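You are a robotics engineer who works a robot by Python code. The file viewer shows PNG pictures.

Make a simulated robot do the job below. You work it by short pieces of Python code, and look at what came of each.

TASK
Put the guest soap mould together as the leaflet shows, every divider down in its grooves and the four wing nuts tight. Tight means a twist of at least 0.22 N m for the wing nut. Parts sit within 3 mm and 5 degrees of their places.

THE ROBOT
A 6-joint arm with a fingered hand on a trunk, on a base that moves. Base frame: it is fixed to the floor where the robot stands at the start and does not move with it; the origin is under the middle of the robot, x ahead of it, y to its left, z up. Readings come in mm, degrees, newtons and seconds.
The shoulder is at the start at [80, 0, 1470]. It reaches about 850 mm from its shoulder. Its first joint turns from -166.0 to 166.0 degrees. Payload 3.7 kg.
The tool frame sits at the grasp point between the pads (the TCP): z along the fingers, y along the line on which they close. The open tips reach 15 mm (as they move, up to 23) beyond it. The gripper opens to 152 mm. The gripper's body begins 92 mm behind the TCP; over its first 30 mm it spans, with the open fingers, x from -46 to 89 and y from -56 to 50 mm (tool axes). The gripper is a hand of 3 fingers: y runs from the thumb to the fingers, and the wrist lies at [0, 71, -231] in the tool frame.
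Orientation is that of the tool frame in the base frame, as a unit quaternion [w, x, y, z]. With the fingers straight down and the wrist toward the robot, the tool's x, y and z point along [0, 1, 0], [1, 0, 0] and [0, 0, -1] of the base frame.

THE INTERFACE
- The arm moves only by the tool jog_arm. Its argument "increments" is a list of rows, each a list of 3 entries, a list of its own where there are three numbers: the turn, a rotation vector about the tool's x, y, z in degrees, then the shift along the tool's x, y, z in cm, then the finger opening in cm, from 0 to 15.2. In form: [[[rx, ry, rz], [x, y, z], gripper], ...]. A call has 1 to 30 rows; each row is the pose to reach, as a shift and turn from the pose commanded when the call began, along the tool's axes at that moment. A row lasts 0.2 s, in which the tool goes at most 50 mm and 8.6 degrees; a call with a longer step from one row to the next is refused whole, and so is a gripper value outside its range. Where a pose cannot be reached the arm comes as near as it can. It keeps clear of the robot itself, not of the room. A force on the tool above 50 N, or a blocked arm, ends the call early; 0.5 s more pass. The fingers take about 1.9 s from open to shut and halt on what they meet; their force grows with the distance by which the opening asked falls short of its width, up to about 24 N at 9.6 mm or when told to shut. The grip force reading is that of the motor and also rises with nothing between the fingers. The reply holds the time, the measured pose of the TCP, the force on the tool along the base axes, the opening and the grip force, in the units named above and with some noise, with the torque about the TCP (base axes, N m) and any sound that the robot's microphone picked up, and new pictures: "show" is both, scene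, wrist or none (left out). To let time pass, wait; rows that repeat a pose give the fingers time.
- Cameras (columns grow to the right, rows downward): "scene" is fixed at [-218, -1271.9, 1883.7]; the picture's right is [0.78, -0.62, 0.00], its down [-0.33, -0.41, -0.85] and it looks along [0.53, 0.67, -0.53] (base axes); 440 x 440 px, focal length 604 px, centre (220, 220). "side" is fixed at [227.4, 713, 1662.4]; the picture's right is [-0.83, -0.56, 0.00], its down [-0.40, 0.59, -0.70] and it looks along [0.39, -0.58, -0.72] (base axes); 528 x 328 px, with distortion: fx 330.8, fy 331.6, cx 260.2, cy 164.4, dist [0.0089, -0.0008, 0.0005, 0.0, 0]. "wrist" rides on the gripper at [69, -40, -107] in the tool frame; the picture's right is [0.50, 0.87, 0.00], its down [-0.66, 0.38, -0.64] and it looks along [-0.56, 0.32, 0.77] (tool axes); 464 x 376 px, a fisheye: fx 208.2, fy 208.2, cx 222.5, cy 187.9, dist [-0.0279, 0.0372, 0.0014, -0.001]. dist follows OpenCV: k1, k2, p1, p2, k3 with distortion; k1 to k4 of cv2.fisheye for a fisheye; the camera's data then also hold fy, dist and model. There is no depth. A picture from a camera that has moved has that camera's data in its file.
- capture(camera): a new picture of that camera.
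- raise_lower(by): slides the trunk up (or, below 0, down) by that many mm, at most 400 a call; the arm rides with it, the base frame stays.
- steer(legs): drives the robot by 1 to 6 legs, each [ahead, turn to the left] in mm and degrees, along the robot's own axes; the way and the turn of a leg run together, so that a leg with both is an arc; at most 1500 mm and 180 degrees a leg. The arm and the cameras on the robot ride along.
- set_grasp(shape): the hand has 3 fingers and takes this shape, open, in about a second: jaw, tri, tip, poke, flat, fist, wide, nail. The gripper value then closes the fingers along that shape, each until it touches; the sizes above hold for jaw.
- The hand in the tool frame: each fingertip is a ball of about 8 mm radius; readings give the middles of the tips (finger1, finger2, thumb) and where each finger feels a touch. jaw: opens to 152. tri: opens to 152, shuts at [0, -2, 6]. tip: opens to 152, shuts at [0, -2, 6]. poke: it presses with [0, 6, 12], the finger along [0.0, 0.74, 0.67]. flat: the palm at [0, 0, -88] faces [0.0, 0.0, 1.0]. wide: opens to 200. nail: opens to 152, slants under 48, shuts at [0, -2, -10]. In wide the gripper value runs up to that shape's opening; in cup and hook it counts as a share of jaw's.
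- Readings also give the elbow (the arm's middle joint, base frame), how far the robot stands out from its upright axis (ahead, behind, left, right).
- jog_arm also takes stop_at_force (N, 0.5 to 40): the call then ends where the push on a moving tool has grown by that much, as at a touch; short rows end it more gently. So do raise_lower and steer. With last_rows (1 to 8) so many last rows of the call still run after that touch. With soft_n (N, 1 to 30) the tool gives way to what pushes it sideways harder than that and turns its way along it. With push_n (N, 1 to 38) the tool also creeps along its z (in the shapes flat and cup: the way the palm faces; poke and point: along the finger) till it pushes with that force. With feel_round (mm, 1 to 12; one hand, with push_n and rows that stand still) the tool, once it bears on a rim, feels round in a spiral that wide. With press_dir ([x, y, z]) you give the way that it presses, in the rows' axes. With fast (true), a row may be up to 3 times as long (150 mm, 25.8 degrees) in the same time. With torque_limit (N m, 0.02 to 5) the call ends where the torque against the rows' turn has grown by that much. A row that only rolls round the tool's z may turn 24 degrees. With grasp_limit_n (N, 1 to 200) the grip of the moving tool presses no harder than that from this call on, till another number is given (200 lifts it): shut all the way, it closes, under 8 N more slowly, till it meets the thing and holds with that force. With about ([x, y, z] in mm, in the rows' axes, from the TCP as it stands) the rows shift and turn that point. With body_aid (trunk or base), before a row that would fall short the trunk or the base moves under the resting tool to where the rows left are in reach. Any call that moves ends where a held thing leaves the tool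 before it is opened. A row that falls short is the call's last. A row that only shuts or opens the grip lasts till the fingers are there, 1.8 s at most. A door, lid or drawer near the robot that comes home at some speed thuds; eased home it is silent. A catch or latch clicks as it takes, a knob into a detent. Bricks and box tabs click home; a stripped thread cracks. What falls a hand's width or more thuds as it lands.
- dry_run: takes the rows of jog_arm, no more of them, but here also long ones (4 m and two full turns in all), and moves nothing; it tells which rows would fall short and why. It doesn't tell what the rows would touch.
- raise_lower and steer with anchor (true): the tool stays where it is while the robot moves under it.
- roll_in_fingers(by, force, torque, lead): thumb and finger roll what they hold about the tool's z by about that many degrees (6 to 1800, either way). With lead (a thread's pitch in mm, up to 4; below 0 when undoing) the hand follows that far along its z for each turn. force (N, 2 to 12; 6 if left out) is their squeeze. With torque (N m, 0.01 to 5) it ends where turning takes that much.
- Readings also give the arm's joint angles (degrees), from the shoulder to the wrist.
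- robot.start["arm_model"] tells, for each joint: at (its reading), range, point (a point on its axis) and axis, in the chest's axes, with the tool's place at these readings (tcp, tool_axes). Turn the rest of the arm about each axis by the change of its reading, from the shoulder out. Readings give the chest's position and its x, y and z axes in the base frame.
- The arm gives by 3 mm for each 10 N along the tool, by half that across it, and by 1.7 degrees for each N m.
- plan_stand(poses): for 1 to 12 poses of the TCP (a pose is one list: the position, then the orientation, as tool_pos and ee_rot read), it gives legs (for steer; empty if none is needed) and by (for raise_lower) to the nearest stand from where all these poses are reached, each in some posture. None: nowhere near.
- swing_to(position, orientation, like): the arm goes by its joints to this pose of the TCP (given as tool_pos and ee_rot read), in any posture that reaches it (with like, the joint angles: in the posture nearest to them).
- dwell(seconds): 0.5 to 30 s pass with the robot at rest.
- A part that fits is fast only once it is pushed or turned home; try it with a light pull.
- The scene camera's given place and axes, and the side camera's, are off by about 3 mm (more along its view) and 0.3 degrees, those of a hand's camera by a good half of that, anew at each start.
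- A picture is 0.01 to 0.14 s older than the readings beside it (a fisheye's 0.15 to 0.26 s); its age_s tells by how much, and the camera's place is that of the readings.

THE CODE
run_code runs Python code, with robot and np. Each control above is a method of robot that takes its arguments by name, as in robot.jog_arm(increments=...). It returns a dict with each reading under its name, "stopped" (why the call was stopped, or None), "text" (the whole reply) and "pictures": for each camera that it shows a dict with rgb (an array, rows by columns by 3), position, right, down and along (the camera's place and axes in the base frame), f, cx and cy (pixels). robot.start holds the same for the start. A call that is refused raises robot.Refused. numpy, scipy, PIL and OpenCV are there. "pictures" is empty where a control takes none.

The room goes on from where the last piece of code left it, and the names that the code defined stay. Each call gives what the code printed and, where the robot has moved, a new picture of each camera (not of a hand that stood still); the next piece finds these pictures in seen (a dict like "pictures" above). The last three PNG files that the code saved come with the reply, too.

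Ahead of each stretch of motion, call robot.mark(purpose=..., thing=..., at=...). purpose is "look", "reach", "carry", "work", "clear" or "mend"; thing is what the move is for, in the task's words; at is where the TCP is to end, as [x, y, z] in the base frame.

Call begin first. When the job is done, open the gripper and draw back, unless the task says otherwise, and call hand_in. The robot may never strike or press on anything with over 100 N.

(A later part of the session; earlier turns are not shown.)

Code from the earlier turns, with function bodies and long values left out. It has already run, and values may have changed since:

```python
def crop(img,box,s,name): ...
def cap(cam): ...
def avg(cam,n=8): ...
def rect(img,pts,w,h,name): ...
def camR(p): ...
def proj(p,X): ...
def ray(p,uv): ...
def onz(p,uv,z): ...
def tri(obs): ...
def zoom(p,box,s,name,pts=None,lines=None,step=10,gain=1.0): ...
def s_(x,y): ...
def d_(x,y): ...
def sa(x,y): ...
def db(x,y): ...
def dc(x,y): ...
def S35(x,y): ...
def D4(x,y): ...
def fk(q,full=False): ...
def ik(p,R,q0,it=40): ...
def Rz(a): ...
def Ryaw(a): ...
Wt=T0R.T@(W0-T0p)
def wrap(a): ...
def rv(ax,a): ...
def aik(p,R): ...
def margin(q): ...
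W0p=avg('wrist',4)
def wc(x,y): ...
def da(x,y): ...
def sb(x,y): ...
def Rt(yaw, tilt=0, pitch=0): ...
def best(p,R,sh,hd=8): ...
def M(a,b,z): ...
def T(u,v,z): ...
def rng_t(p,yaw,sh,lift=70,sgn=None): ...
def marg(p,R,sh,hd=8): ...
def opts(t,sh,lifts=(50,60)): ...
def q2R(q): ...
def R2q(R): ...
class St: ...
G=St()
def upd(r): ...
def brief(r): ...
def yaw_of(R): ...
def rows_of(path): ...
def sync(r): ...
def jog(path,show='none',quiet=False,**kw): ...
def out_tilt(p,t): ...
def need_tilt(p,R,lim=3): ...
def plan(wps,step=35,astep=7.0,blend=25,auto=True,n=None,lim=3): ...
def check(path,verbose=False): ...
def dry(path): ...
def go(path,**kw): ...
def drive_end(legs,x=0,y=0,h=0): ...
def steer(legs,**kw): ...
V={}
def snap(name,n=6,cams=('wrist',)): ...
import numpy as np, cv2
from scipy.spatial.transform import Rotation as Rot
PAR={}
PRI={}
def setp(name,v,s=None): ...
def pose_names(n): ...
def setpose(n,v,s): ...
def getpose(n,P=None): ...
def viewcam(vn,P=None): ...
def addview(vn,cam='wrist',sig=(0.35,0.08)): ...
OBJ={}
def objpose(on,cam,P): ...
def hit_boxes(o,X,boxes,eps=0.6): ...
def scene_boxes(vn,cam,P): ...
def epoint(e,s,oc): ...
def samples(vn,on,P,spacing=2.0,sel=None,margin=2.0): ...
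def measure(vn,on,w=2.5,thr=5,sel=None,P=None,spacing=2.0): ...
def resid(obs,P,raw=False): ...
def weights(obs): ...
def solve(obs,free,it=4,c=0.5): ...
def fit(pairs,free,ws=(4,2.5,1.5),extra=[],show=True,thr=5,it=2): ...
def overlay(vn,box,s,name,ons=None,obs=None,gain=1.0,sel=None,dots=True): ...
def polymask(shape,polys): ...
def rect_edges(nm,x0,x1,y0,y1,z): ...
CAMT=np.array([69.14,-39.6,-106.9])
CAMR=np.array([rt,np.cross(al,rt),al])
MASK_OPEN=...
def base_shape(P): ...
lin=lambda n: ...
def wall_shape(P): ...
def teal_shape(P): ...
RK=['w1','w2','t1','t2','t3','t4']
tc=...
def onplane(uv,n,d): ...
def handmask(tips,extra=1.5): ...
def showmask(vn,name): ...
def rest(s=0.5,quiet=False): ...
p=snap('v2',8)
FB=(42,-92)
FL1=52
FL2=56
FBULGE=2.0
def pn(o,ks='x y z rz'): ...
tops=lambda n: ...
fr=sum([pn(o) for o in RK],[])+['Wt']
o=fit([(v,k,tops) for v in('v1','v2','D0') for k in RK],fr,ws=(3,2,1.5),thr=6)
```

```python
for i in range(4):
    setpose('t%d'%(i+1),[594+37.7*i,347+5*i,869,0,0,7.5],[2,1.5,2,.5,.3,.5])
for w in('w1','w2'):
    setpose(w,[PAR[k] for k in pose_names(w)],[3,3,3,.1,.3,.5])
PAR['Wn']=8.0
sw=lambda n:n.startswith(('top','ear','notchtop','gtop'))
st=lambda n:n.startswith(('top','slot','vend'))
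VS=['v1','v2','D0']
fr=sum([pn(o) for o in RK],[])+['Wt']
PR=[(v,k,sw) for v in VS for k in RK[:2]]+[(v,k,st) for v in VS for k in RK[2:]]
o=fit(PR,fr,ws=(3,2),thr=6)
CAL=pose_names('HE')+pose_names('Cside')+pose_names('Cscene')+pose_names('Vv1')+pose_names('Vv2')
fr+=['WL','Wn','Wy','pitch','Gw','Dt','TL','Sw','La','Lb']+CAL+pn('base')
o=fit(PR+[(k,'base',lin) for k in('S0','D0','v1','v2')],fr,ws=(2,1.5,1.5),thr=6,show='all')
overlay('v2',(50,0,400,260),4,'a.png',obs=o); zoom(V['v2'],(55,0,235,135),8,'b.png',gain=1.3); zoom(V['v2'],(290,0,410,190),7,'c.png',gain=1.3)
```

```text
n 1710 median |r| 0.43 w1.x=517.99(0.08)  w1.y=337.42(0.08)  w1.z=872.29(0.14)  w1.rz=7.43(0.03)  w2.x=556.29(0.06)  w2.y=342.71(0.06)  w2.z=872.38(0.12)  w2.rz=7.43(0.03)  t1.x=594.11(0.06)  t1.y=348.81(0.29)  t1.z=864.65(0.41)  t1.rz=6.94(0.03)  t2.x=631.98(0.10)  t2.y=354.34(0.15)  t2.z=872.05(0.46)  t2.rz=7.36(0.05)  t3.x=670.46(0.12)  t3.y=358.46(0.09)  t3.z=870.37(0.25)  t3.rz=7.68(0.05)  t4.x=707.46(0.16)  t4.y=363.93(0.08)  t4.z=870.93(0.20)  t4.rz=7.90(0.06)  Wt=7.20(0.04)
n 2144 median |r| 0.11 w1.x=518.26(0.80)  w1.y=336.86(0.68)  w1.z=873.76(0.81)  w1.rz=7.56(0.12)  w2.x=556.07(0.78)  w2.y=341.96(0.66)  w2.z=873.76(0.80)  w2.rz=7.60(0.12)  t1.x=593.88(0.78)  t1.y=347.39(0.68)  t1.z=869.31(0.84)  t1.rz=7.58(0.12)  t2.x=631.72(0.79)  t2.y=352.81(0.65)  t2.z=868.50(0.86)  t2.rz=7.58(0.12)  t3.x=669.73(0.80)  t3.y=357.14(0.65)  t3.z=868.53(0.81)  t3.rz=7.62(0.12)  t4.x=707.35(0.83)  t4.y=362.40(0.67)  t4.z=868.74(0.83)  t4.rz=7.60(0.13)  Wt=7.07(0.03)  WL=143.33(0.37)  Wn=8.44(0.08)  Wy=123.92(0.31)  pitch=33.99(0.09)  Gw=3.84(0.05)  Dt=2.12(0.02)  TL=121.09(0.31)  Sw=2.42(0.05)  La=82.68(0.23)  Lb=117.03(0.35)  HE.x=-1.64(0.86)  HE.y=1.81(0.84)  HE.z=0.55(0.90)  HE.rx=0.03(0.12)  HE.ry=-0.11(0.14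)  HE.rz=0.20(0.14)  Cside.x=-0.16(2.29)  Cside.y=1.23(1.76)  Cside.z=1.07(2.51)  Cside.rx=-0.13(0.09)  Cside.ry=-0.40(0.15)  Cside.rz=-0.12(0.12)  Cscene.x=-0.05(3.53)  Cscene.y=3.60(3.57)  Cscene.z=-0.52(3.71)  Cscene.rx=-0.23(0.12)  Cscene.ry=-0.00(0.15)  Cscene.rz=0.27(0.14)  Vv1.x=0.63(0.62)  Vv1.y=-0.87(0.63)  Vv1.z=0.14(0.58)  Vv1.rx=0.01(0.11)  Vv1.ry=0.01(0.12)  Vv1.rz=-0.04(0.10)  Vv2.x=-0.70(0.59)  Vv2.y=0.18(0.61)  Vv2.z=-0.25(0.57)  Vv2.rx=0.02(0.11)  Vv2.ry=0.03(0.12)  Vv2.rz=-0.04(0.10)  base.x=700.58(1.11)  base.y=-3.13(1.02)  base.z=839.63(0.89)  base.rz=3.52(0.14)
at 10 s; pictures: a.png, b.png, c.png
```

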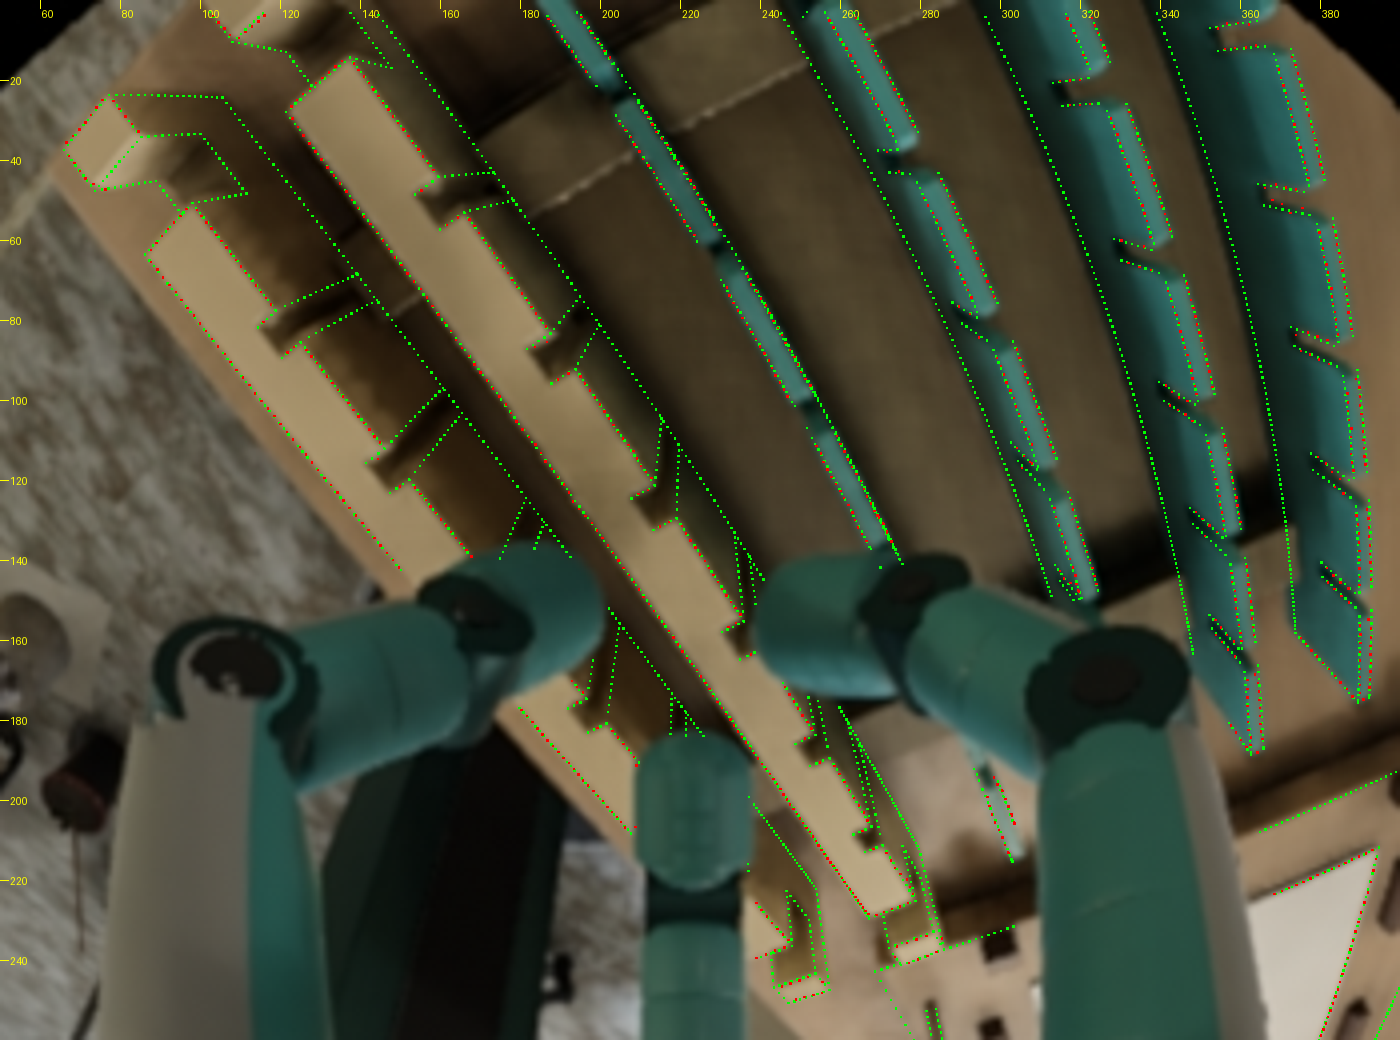

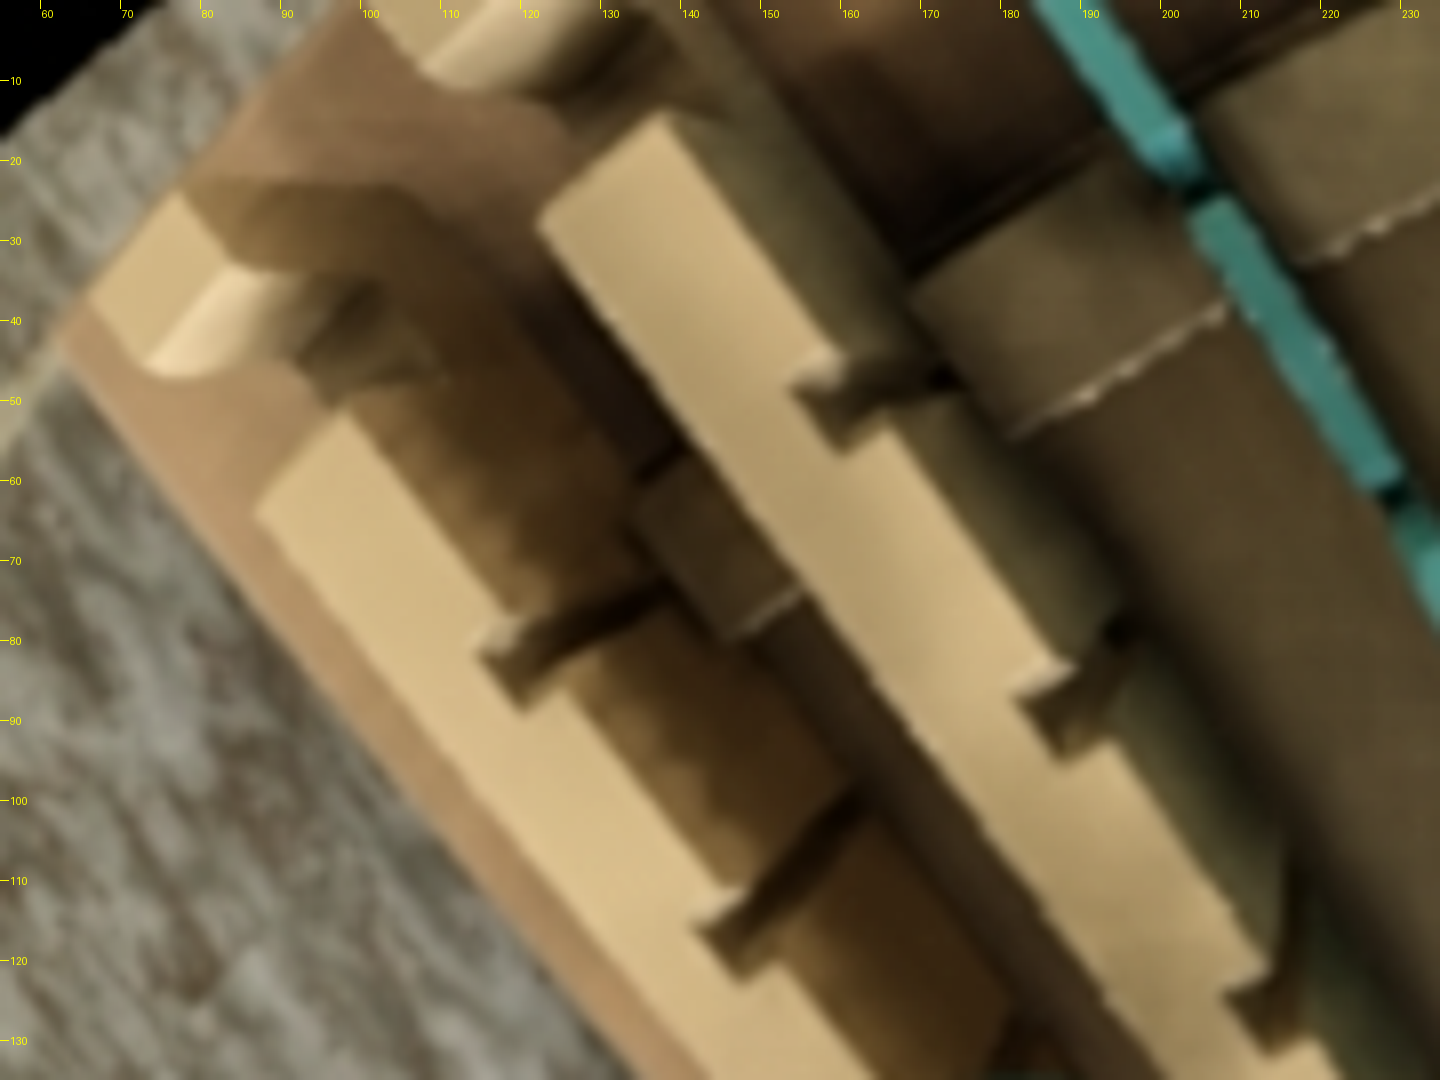

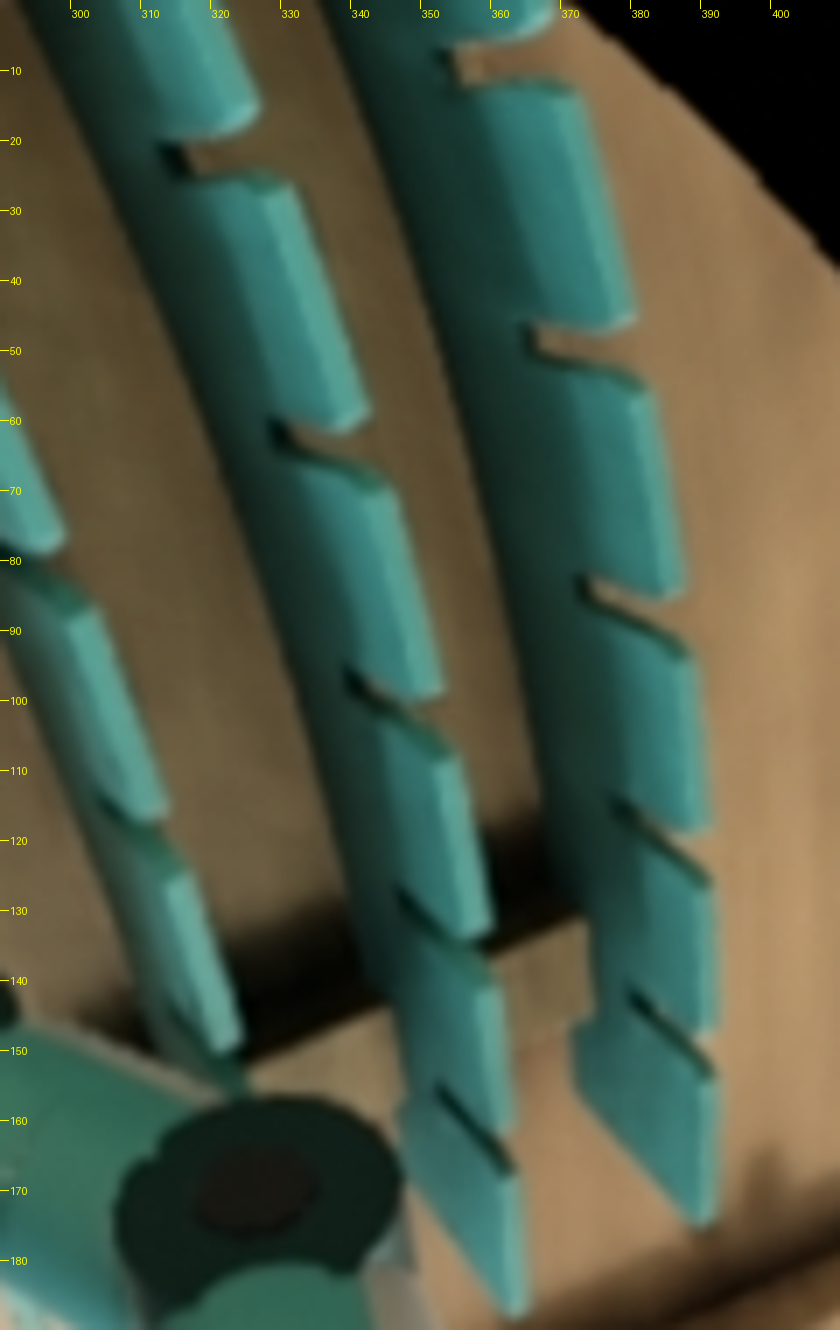

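```python
print(onplane((168,153),np.array([1.,0,0]),8),onplane((107,165),np.array([1.,0,0]),9))
def toolof(vn): return viewcam(vn)['tool']
def cmd_for(vn,p,R):
    """command that brings the true tool to (p,R), given how far it stood from its command at view vn"""
    pt,Rt_=toolof(vn); cp,cR=V[vn]['cmd']
    return np.array(p)+(cp-pt), cR@Rt_.T@R
def line(p,R,g,n,p0=None,R0_=None,g0=None,ease=True):
    p0=G.p if p0 is None else p0; R0_=G.R if R0_ is None else R0_; g0=G.gap if g0 is None else g0
    v=np.ones(n)
    if ease and n>=3: v[0]=0.7; v[-1]=0.5
    s=np.cumsum(v)/v.sum(); w=Rot.from_matrix(R0_.T@R).as_rotvec()
    return [(p0+(np.array(p)-p0)*a,R0_@Rot.from_rotvec(w*a).as_matrix(),g0+(g-g0)*a) for a in s]
print(toolof('v2')[0],V['v2']['cmd'][0])
t,R=getpose('w2'); n=R[:,0]
tp=t-4.9*n+[0,0,-3.5]
cp,cR=cmd_for('v2',tp,Ryaw(PAR['w2.rz']-60)); print(tp,cp)
path=line(cp+[0,0,22],cR,3.9,2); path+=line(cp,cR,3.9,3,p0=cp+[0,0,22],R0_=cR,g0=3.9)
check(path)
r=jog(path,stop_at_force=5)
```

```text
[  8.   -37.48 -13.91] [  9.   -60.13 -42.3 ]
[557.76 342.5  910.14] [557. 343. 912.]
[551.22 341.31 870.26] [550.46 341.81 872.12]
rows 5 min margin 32.7
t 12.0 stop None pos [550.8, 341.2, 871.3] yaw -51.93 zax [-0.  0. -1.] F [0.6, 0.0, 0.8] T [-0.06, 0.0, 0.02] gap 38.2 gf 0.1
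    fingertips: [[24.2, 14.6, 5.1], [-23.0, 12.1, 5.6], [0.4, -27.7, 5.9]] | touch: [-, [-42.1, 19.0, -2.0], -] | joint angles: [-40.9, 24.2, 0.0, 58.0, 40.4, -76.6, 93.8] | joints allow a turn about the tool's z of: [60.0, -50.0] | chest position: [238.2, -51.1, 1469.3]
    cmd-meas [-0.34  0.61  0.82] [ 0.12 -0.01 -0.31]
at 12 s; pictures: scene, wrist, side
```

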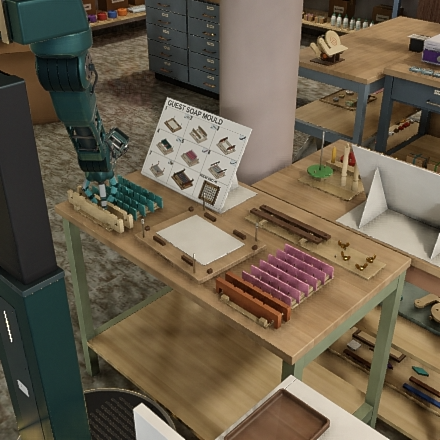

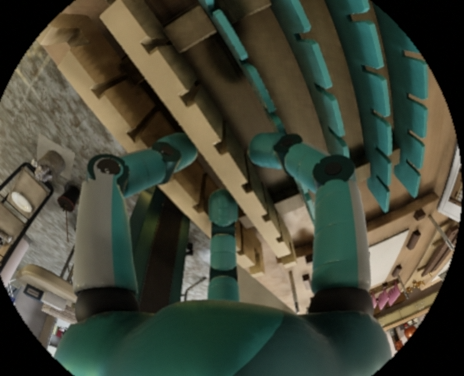

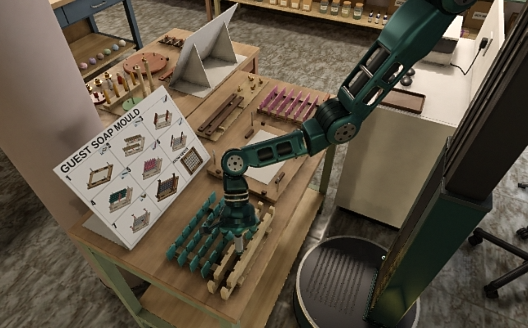

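```python
r=jog([(G.p,G.R,0.0),(G.p,G.R,0.0),(G.p,G.R,0.0)])
def view(name,objs,n=6,sig=(0.8,0.15)):
    snap(name,n); addview(name,sig=sig); V[name]['objs']=list(objs); V[name]['mask']=handmask(G.last['fingertips'],2.5); return V[name]
view('v3',['base']+RK)
o=fit([('v3',k,sw) for k in RK[:2]]+[('v3',k,st) for k in RK[2:]],pose_names('Vv3'),ws=(5,3,2),show='all')
overlay('v3',(30,0,430,300),3.3,'a.png',obs=o)
print(toolof('v3')[0],V['v3']['p0'],V['v3']['tool_pos'],yaw_of(toolof('v3')[1]),yaw_of(V['v3']['R0']),yaw_of(V['v3']['ee_R']))
```

```text
t 13.7 stop None pos [550.1, 341.1, 872.1] yaw -52.19 zax [ 0.  0. -1.] F [0.0, -0.6, -1.3] T [0.01, -0.01, -0.03] gap 14.7 gf 24.5
    mean force: [-0.13, -0.22, 0.38] | fingertips: [[18.0, 10.1, 7.6], [-8.6, 5.0, 6.7], [0.5, -16.2, 4.9]] | touch: [[13.5, 6.6, 7.0], [-4.0, 8.0, 7.7], -] | joint angles: [-41.0, 24.0, 0.0, 58.1, 40.4, -76.5, 93.9] | joints allow a turn about the tool's z of: [60.0, -50.0] | chest position: [237.6, -51.3, 1469.3]
    cmd-meas [0.36 0.71 0.02] [ 0.19  0.14 -0.06]
n 853 median |r| 0.20 Vv3.x=0.49(0.03)  Vv3.y=-0.11(0.03)  Vv3.z=-0.55(0.04)  Vv3.rx=0.15(0.02)  Vv3.ry=0.01(0.03)  Vv3.rz=-0.07(0.01)
[550.33 340.55 870.22] [549.84 340.66 870.78] [550.1 341.1 872.1] -52.246713992855746 -52.178401467933085 -52.18787800556699
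at 14 s; pictures: scene, wrist, side, a.png
```

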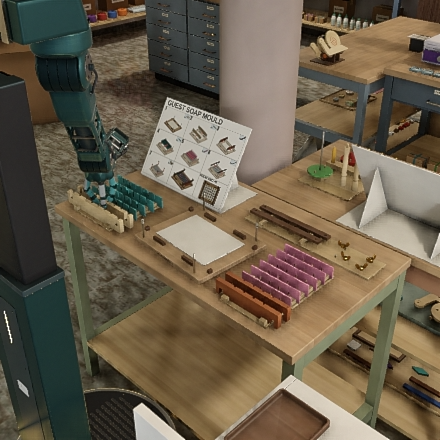

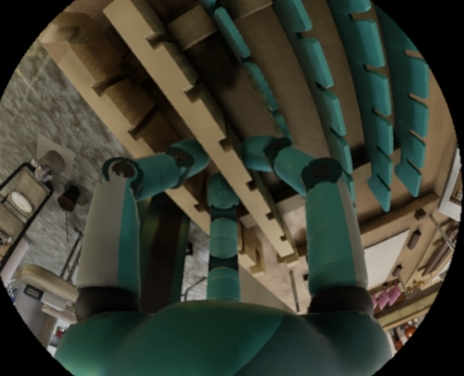

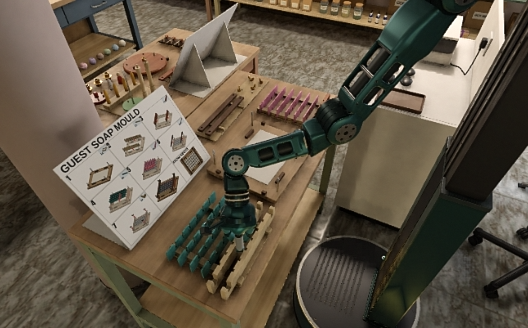

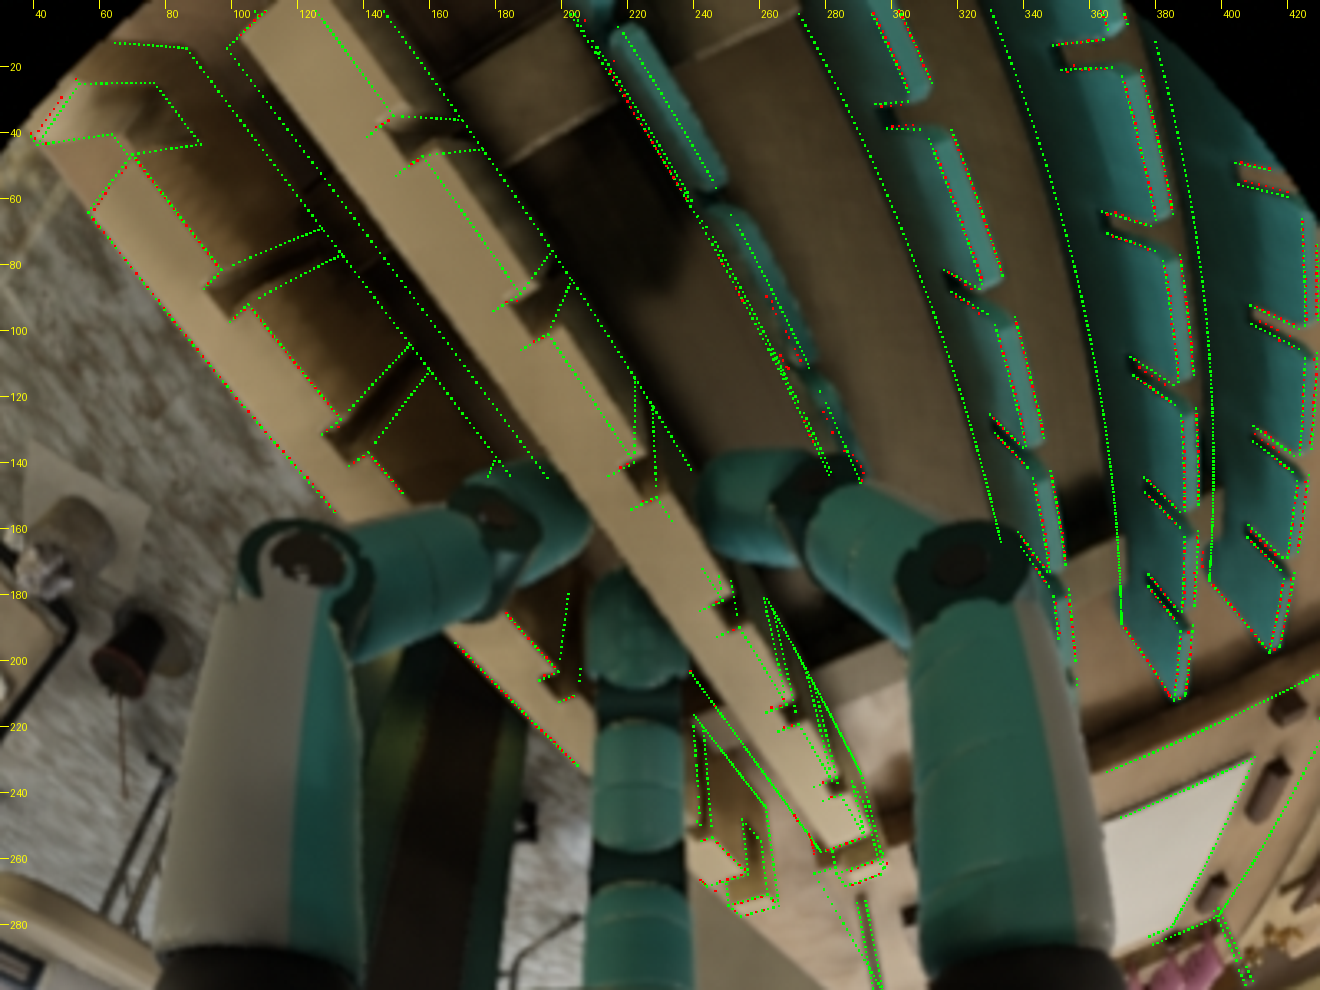

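```python
def to_hand(on,vn,new):
    pt,Rt_=toolof(vn); t,R=getpose(on)
    v=np.r_[Rt_.T@(t-pt),Rot.from_matrix(Rt_.T@R).as_euler('xyz',degrees=True)]
    setpose(new,v,[3,3,3,4,4,4]); OBJ[new]=dict(shape=OBJ[on]['shape'],frame='tool')
PAR['w2.x']+=2; setpose('w2',[PAR[k] for k in pose_names('w2')],[3,3,3,2,4,2])
o=fit([('v3','w2',sw)],pose_names('w2'),ws=(3,2,1.5))
to_hand('w2','v3','h'); print(getpose('h'))
WORLD=['base','w1','t1','t2','t3','t4']
def finger_spheres(rho):
    S=[]
    for a,rh in zip((30,150,-90),rho):
        u=np.array([np.cos(np.radians(a)),np.sin(np.radians(a)),0])
        ch=[(rh,6,8.5),(rh+np.interp(rh,[8,26,84],[14,11.5,0]),-13,10),(np.interp(rh,[8,26,84],[54,60,71]),-43,11),(42,-90,13)]
        for c0,c1 in zip(ch[:-1],ch[1:]):
            for s in np.linspace(0,1,5): c=np.array(c0)*(1-s)+np.array(c1)*s; S.append(np.r_[u*c[0]+[0,0,c[1]],c[2]])
    S+=[np.r_[CAMT+[3,-2,-8],24],np.r_[0,0,-125,55],np.r_[0,35,-190,45],np.r_[0,71,-231,55]]
    return np.array(S)
def world_boxes(names):
    B=[]
    for on in names:
        t,R=objpose(on,None,PAR)
        for lo,hi in OBJ[on]['shape'](PAR)[1]: B.append((on,t,R,np.array(lo,float),np.array(hi,float)))
    t,R=getpose('base')
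    for a in(-1,1):
        for b in(-1,1): B.append(('stud',t,R,np.array([a*124.5-4,b*124.5-4,0]),np.array([a*124.5+4,b*124.5+4,70])))
    BR=np.array([866.6,99.2,823]); ey=np.array([812.8,517.8,823])-BR; ez=np.array([1015.4,117,1083])-BR; Ly,Lz=np.linalg.norm(ey),np.linalg.norm(ez); ey/=Ly; ez/=Lz
    B.append(('leaflet',BR,np.stack([np.cross(ey,ez),ey,ez],1),np.array([-3,0,0.]),np.array([6,Ly,Lz])))
    B.append(('table',T(0,0,823),Rz(8.3),np.array([0,-550,-30.]),np.array([580,550,0.])))
    return B+EXTRA
EXTRA=[('pinkrack',np.array([740,-318,822.]),Rz(7.5),np.array([-160,-110,0.]),np.array([150,110,52.]))]
def held_pts(on):
    t,R=getpose(on); pts=[]
    for lo,hi in OBJ[on]['shape'](PAR)[1]:
        g=[np.linspace(lo[k],hi[k],max(2,int((hi[k]-lo[k])/8)+1)) for k in range(3)]
        pts.append(np.array(np.meshgrid(*g)).reshape(3,-1).T)
    X=np.vstack(pts)@R.T+t; return np.c_[X,np.zeros(len(X))]
def clear(path,held=None,names=None,rho=None):
    B=world_boxes(WORLD if names is None else names); out=[]; H=held_pts(held) if held else None
    prev=(G.p,G.R,G.gap)
    for cur in path:
        bestd=(1e9,'')
        for s in(0.33,0.67,1):
            p=prev[0]*(1-s)+cur[0]*s; R=prev[1]@Rot.from_rotvec(s*Rot.from_matrix(prev[1].T@cur[1]).as_rotvec()).as_matrix(); g=prev[2]*(1-s)+cur[2]*s
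            S=finger_spheres(rho or [max(8+g*5,16 if held else 8)]*3); nh=len(S)
            if H is not None: S=np.vstack([S,H])
            X=S[:,:3]@R.T+p
            for nm,t,Rb,lo,hi in B:
                Y=(X-t)@Rb; d=np.linalg.norm(np.maximum(0,np.maximum(lo-Y,Y-hi)),axis=1)-S[:,3]; i=d.argmin()
                if d[i]<bestd[0]: bestd=(d[i],nm+('/h' if i<nh else '/p'))
        out.append('%d:%s'%bestd); prev=cur
    print(' '.join(out))
def place_pose(held,t,R):
    th,Rh=getpose(held); Rt_=R@Rh.T; return t-Rt_@th,Rt_
def B_(a,b,z,turn=0):
    t,R=getpose('base'); return t+R@np.array([a,b,z],float),R@Rz(turn)
pp,pR=place_pose('h',*B_(90,0,43+25,180)); print(pp,yaw_of(pR),pR[:,2])
p0=G.p.copy(); y0=yaw_of(G.R)
lift=line(p0+[0,0,22],G.R,0,3)
sv=(G.p,G.R); G.p=lift[-1][0]
path=plan([(p0+[0,0,75],y0,0),([665,290,962],20,0),([750,170,968],105,0),([pp[0],pp[1]+8,955],123.5,0),(pp,123.5,0)],blend=50,step=38,astep=8)
G.p,G.R=sv
check(lift+path,True); clear(lift+path,'h')
```

```text
n 260 median |r| 0.12 w2.x=558.69(0.04)  w2.y=342.24(0.05)  w2.z=873.72(0.07)  w2.rx=-0.00(0.05)  w2.ry=2.61(0.84)  w2.rz=7.64(0.03)
(array([ 7.64,  3.77, -3.51]), array([[ 0.86,  0.5 ,  0.04],
       [ 0.5 , -0.87,  0.02],
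       [ 0.04,  0.  , -1.  ]]))
[798.7    3.48 903.75] 123.63754280858456 [-0.04 -0.   -1.  ]
[550. 342. 879.] -52 tilt 0 0.0 [-41.  24.  60.  40. -78.  95.]
[550. 342. 889.] -52 tilt 0 0.0 [-41.  23.  63.  40. -80.  97.]
[550. 342. 894.] -52 tilt 0 0.0 [-41.  23.  65.  40. -81.  98.]
[550. 342. 913.] -52 tilt 0 0.0 [-41.  23.  69.  39. -84. 100.]
[558. 338. 940.] -47 tilt 0 0.0 [-40.  24.  73.  40. -92.  99.]
[571. 333. 947.] -40 tilt 0 0.0 [-38.  27.  70.  40. -98.  92.]
[583. 327. 951.] -32 tilt 1 0.0 [ -37.   29.   68.   40. -102.   83.]
[593. 323. 953.] -25 tilt 5 0.0 [ -35.   28.   70.   39. -105.   75.]
[601. 319. 954.] -20 tilt 11 0.0 [ -34.   25.   75.   38. -106.   68.]
[610. 315. 955.] -15 tilt 17 0.0 [ -33.   22.   79.   37. -106.   60.]
[619. 311. 956.] -9 tilt 22 0.0 [ -32.   20.   82.   34. -106.   52.]
[629. 306. 957.] -3 tilt 26 0.0 [ -32.   19.   84.   31. -107.   44.]
[639. 300. 959.] 4 tilt 29 0.0 [ -31.   18.   85.   27. -108.   36.]
[649. 294. 960.] 11 tilt 32 0.0 [ -31.   18.   86.   22. -109.   28.]
[659. 286. 961.] 19 tilt 33 0.0 [ -31.   18.   87.   16. -110.   21.]
[669. 278. 962.] 26 tilt 34 0.0 [ -31.   18.   87.   11. -111.   13.]
[678. 269. 963.] 34 tilt 34 0.0 [ -31.   19.   87.    5. -111.    6.]
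[686. 260. 963.] 41 tilt 34 0.0 [ -31.   19.   87.   -1. -112.   -2.]
[694. 250. 964.] 49 tilt 34 0.0 [ -31.   19.   87.   -7. -111.   -9.]
[701. 239. 965.] 56 tilt 34 0.0 [ -31.   18.   87.  -13. -110.  -17.]
[709. 229. 965.] 64 tilt 33 0.0 [ -31.   18.   87.  -19. -109.  -24.]
[716. 218. 966.] 71 tilt 31 0.0 [ -30.   19.   86.  -24. -108.  -32.]
[723. 208. 966.] 78 tilt 29 0.0 [ -30.   20.   85.  -29. -107.  -40.]
[730. 198. 966.] 85 tilt 25 0.0 [ -29.   22.   82.  -33. -107.  -48.]
[736. 188. 967.] 90 tilt 20 0.0 [ -28.   24.   78.  -36. -107.  -57.]
[742. 178. 967.] 95 tilt 14 0.0 [ -27.   28.   73.  -37. -106.  -64.]
[747. 167. 966.] 100 tilt 7 0.0 [ -25.   31.   67.  -39. -106.  -72.]
[755. 149. 966.] 105 tilt 2 0.0 [ -23.   34.   62.  -40. -103.  -80.]
[767. 115. 964.] 111 tilt 0 0.0 [-19.  33.  63. -40. -99. -89.]
[778.  80. 961.] 115 tilt 0 0.0 [-14.  31.  67. -40. -94. -96.]
[788.  45. 957.] 120 tilt 0 0.0 [ -10.   29.   68.  -39.  -89. -103.]
[798.  13. 943.] 123 tilt 0 0.0 [  -6.   28.   67.  -38.  -82. -108.]
[799.   5. 917.] 124 tilt 0 0.0 [  -5.   29.   61.  -38.  -76. -105.]
[799.   3. 904.] 124 tilt 0 0.0 [  -4.   29.   57.  -39.  -74. -103.]
rows 34 min margin 3.5
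5:w1/h 8:w1/h 12:w1/h 18:w1/h 25:w1/p 34:t1/p 38:w1/p 41:w1/p 43:t3/p 44:t3/p 44:w1/p 38:w1/p 30:w1/p 22:w1/p 19:w1/p 20:w1/p 12:t1/p 4:t1/p 0:t1/p 0:t1/p 15:t2/p 17:base/p 19:base/p 26:base/p 35:base/p 48:base/p 61:base/p 61:stud/p 45:stud/p 33:stud/p 25:stud/p 21:stud/p 21:stud/p 21:stud/p
at 14 s; pictures: none, as the robot has not moved
```

```python
def pol(r,az,z): return np.array([G.sh[0]+r*np.cos(np.radians(az)),G.sh[1]+r*np.sin(np.radians(az)),z])
for z in (945,960,980):
    for r in (460,480,500,520,540,560):
        o=[]
        for rel in (-60,-40,-20,0,30):
            p=pol(r,35,z); t=need_tilt(p,Ryaw(35+rel)); m,q=best(p,out_tilt(p,t)@Ryaw(35+rel),G.sh,G.hd); o.append((int(t),None if q is None else int(q[2])))
        print(z,r,o)
```

```text
945 460 [(0, 48), (22, 77), (29, 83), (0, 18), (26, 80)]
945 480 [(0, 35), (2, 26), (4, 23), (5, 25), (3, 23)]
945 500 [(2, 19), (6, 22), (8, 19), (9, 22), (7, 18)]
945 520 [(7, 22), (11, 25), (13, 23), (14, 25), (12, 23)]
945 540 [(12, 22), (16, 26), (18, 25), (18, 19), (17, 24)]
945 560 [(17, 20), (21, 25), (23, 25), (23, 20), (22, 24)]
960 460 [(11, 71), (26, 84), (33, 89), (35, 90), (30, 87)]
960 480 [(0, 41), (0, 24), (2, 21), (33, 83), (1, 21)]
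960 500 [(1, 27), (4, 20), (7, 26), (7, 18), (6, 26)]
960 520 [(5, 21), (9, 24), (11, 21), (12, 24), (10, 21)]
960 540 [(10, 23), (14, 25), (16, 24), (17, 26), (15, 23)]
960 560 [(15, 22), (19, 25), (21, 25), (21, 19), (20, 24)]
980 460 [(19, 84), (31, 92), (37, 95), (39, 97), (35, 94)]
980 480 [(14, 72), (29, 85), (35, 89), (37, 90), (33, 88)]
980 500 [(0, 33), (2, 22), (33, 82), (35, 83), (30, 79)]
980 520 [(3, 24), (7, 25), (9, 23), (10, 25), (8, 23)]
980 540 [(8, 26), (11, 19), (14, 26), (14, 20), (13, 26)]
980 560 [(13, 26), (16, 21), (18, 19), (19, 22), (17, 18)]
at 14 s; pictures: none, as the robot has not moved
```

```python
def wp_turn(az,rel,wz,gap,dist=594,lim=3.5):
    dz=wz-G.sh[2]; w=pol(np.sqrt(dist**2-dz**2),az,wz); yaw=az+rel
    for t in np.arange(0,50,0.5):
        Tl=out_tilt(w,t); R=Tl@Ryaw(yaw); p=w-R@Wt; m,q=best(p,R,G.sh,G.hd)
        if q is not None and q[4]>-115+lim: break
    t=max(t,0); return (p,yaw,gap,Rot.from_matrix(Tl).as_rotvec(degrees=True))
G.p=lift[-1][0]
wps=[(p0+[0,0,68],y0,0)]+[wp_turn(az,rel,wz,0) for az,rel,wz in ((41,-65,1195),(39,-40,1203),(37,-15,1207),(35,10,1207),(32,35,1207),(28,60,1205),(22,85,1203))]+[([pp[0],pp[1]+12,958],122,0),(pp,123.5,0)]
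path=plan(wps,blend=40,step=38,astep=8.2,auto=False)
G.p,G.R=sv
check(lift+path,True); clear(lift+path,'h'); dry(lift+path)
```

```text
[550. 342. 879.] -52 tilt 0 0.0 [-41.  24.  60.  40. -78.  95.]
[550. 342. 889.] -52 tilt 0 0.0 [-41.  23.  63.  40. -80.  97.]
[550. 342. 894.] -52 tilt 0 0.0 [-41.  23.  65.  40. -81.  98.]
[550. 342. 913.] -52 tilt 0 0.0 [-41.  23.  69.  39. -84. 100.]
[567. 341. 942.] -47 tilt 0 0.0 [-39.  26.  71.  40. -92.  98.]
[595. 339. 951.] -39 tilt 0 0.0 [-36.  31.  63.  40. -97.  89.]
[623. 336. 958.] -31 tilt 0 0.0 [ -34.   38.   53.   39. -100.   78.]
[644. 332. 963.] -23 tilt 1 0.0 [ -33.   43.   43.   37. -103.   67.]
[657. 324. 966.] -15 tilt 2 0.0 [ -32.   47.   37.   33. -105.   58.]
[666. 315. 968.] -8 tilt 3 0.0 [ -31.   47.   37.   30. -108.   50.]
[676. 306. 968.] 0 tilt 5 0.0 [ -30.   47.   37.   25. -111.   41.]
[689. 298. 968.] 8 tilt 7 0.0 [ -30.   48.   37.   20. -112.   32.]
[704. 291. 968.] 15 tilt 10 0.0 [ -29.   48.   37.   15. -112.   23.]
[718. 282. 967.] 23 tilt 12 0.0 [ -28.   48.   37.    9. -112.   14.]
[730. 270. 967.] 31 tilt 13 0.0 [ -28.   48.   37.    4. -112.    5.]
[740. 257. 967.] 39 tilt 13 0.0 [ -27.   48.   37.   -2. -112.   -4.]
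[748. 241. 967.] 47 tilt 12 0.0 [ -26.   48.   37.   -9. -112.  -13.]
[755. 222. 969.] 55 tilt 10 0.0 [ -25.   48.   37.  -14. -112.  -22.]
[760. 203. 970.] 63 tilt 8 0.0 [ -24.   48.   37.  -20. -112.  -31.]
[767. 184. 972.] 70 tilt 5 0.0 [ -23.   48.   37.  -25. -110.  -41.]
[774. 165. 973.] 78 tilt 3 0.0 [ -21.   48.   37.  -30. -108.  -51.]
[783. 146. 974.] 86 tilt 1 0.0 [ -20.   47.   37.  -34. -105.  -60.]
[798. 126. 974.] 94 tilt 0 0.0 [ -18.   47.   38.  -37. -100.  -69.]
[815. 105. 973.] 102 tilt 0 0.0 [-15.  46.  39. -39. -94. -78.]
[821.  77. 969.] 110 tilt 0 0.0 [-12.  42.  48. -40. -90. -89.]
[810.  42. 963.] 117 tilt 0 0.0 [  -9.   34.   61.  -39.  -88. -100.]
[799.  14. 943.] 122 tilt 0 0.0 [  -6.   29.   66.  -38.  -82. -107.]
[799.   6. 916.] 123 tilt 0 0.0 [  -5.   29.   60.  -38.  -77. -105.]
[799.   3. 904.] 124 tilt 0 0.0 [  -4.   29.   57.  -39.  -74. -103.]
rows 29 min margin 3.0
5:w1/h 8:w1/h 12:w1/h 18:w1/h 23:t1/p 36:t1/p 45:t1/p 51:t1/p 55:t1/p 58:t1/p 57:t1/p 53:t1/p 47:t1/p 40:t1/p 34:leaflet/p 28:leaflet/p 25:leaflet/p 24:leaflet/p 24:leaflet/p 26:leaflet/p 30:leaflet/p 34:leaflet/p 27:stud/p 24:stud/p 20:stud/p 15:stud/p 9:stud/p 18:stud/p 20:stud/p
every row is in reach
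fingertips at the last pose, as now bent (base frame): [[778.0, 2.0, 897.0], [803.0, 12.0, 897.0], [806.0, -6.0, 901.0]]
at 14 s; pictures: scene, wrist, side
```

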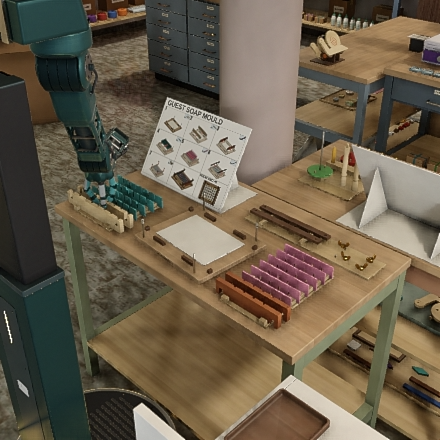

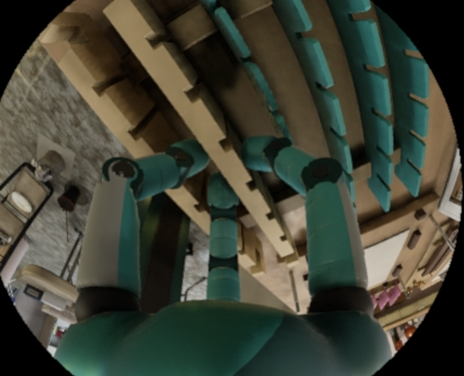

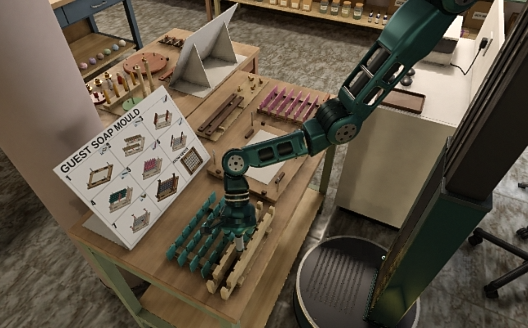

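```python
robot.mark(purpose='carry',thing='first side wall',at=[797,3,879])
r=jog(line(p0+[0,0,22],G.R,0,3),stop_at_force=8)
```

```text
t 15.1 stop None pos [549.9, 341.6, 893.8] yaw -52.19 zax [ 0.  0. -1.] F [0.5, -0.1, -1.0] T [0.01, 0.0, 0.0] gap 13.9 gf 24.0
    fingertips: [[17.7, 10.8, 7.3], [-6.2, 2.8, 5.7], [0.0, -5.5, 0.8]] | touch: [[13.8, 7.5, 5.5], [-1.2, 4.4, 8.3], [2.9, -1.9, 1.6]] | joint angles: [-40.9, 23.1, 0.0, 64.7, 39.7, -80.7, 97.4] | joints allow a turn about the tool's z of: [60.0, -60.0] | chest position: [238.2, -50.8, 1469.3]
    cmd-meas [0.56 0.21 0.32] [ 0.19  0.14 -0.06]
at 15 s; pictures: scene, wrist, side
```

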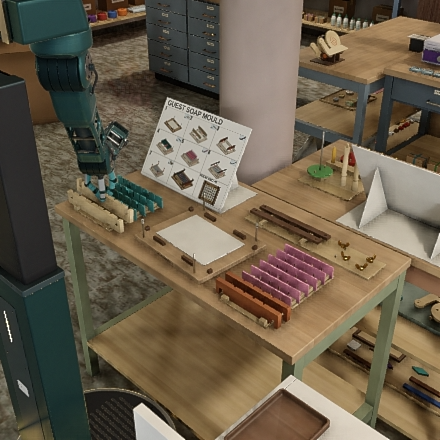

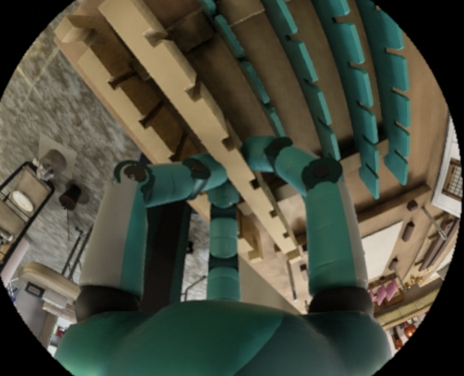

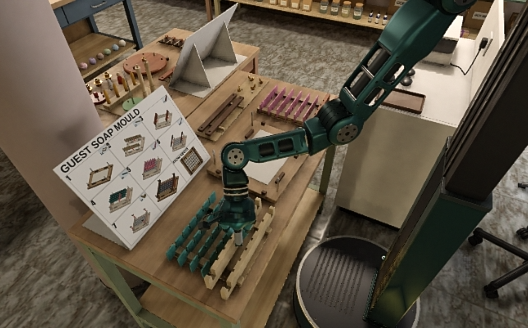

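```python
r=rest()
view('v4',WORLD+['h'])
overlay('v4',(30,0,430,300),3.3,'a.png',ons=['h'])
p=avg('side',4); zoom(p,(180,170,300,305),8,'b.png')
```

```text
t 15.6 stop None pos [549.6, 341.4, 893.6] yaw -52.19 zax [-0.  0. -1.] F [-0.2, 0.1, -1.1] T [0.0, 0.04, -0.02] gap 13.9 gf 24.2
    mean force: [0.26, -0.56, -1.17] | fingertips: [[17.7, 10.8, 7.3], [-6.2, 2.8, 5.7], [0.0, -5.5, 0.8]] | touch: [[13.5, 8.5, 5.8], [-2.1, 4.0, 7.6], [2.0, -2.3, 0.6]] | joint angles: [-40.9, 23.1, 0.0, 64.6, 39.7, -80.7, 97.4] | chest position: [238.2, -50.9, 1469.3]
at 16 s; pictures: scene, wrist, side, a.png, b.png
```

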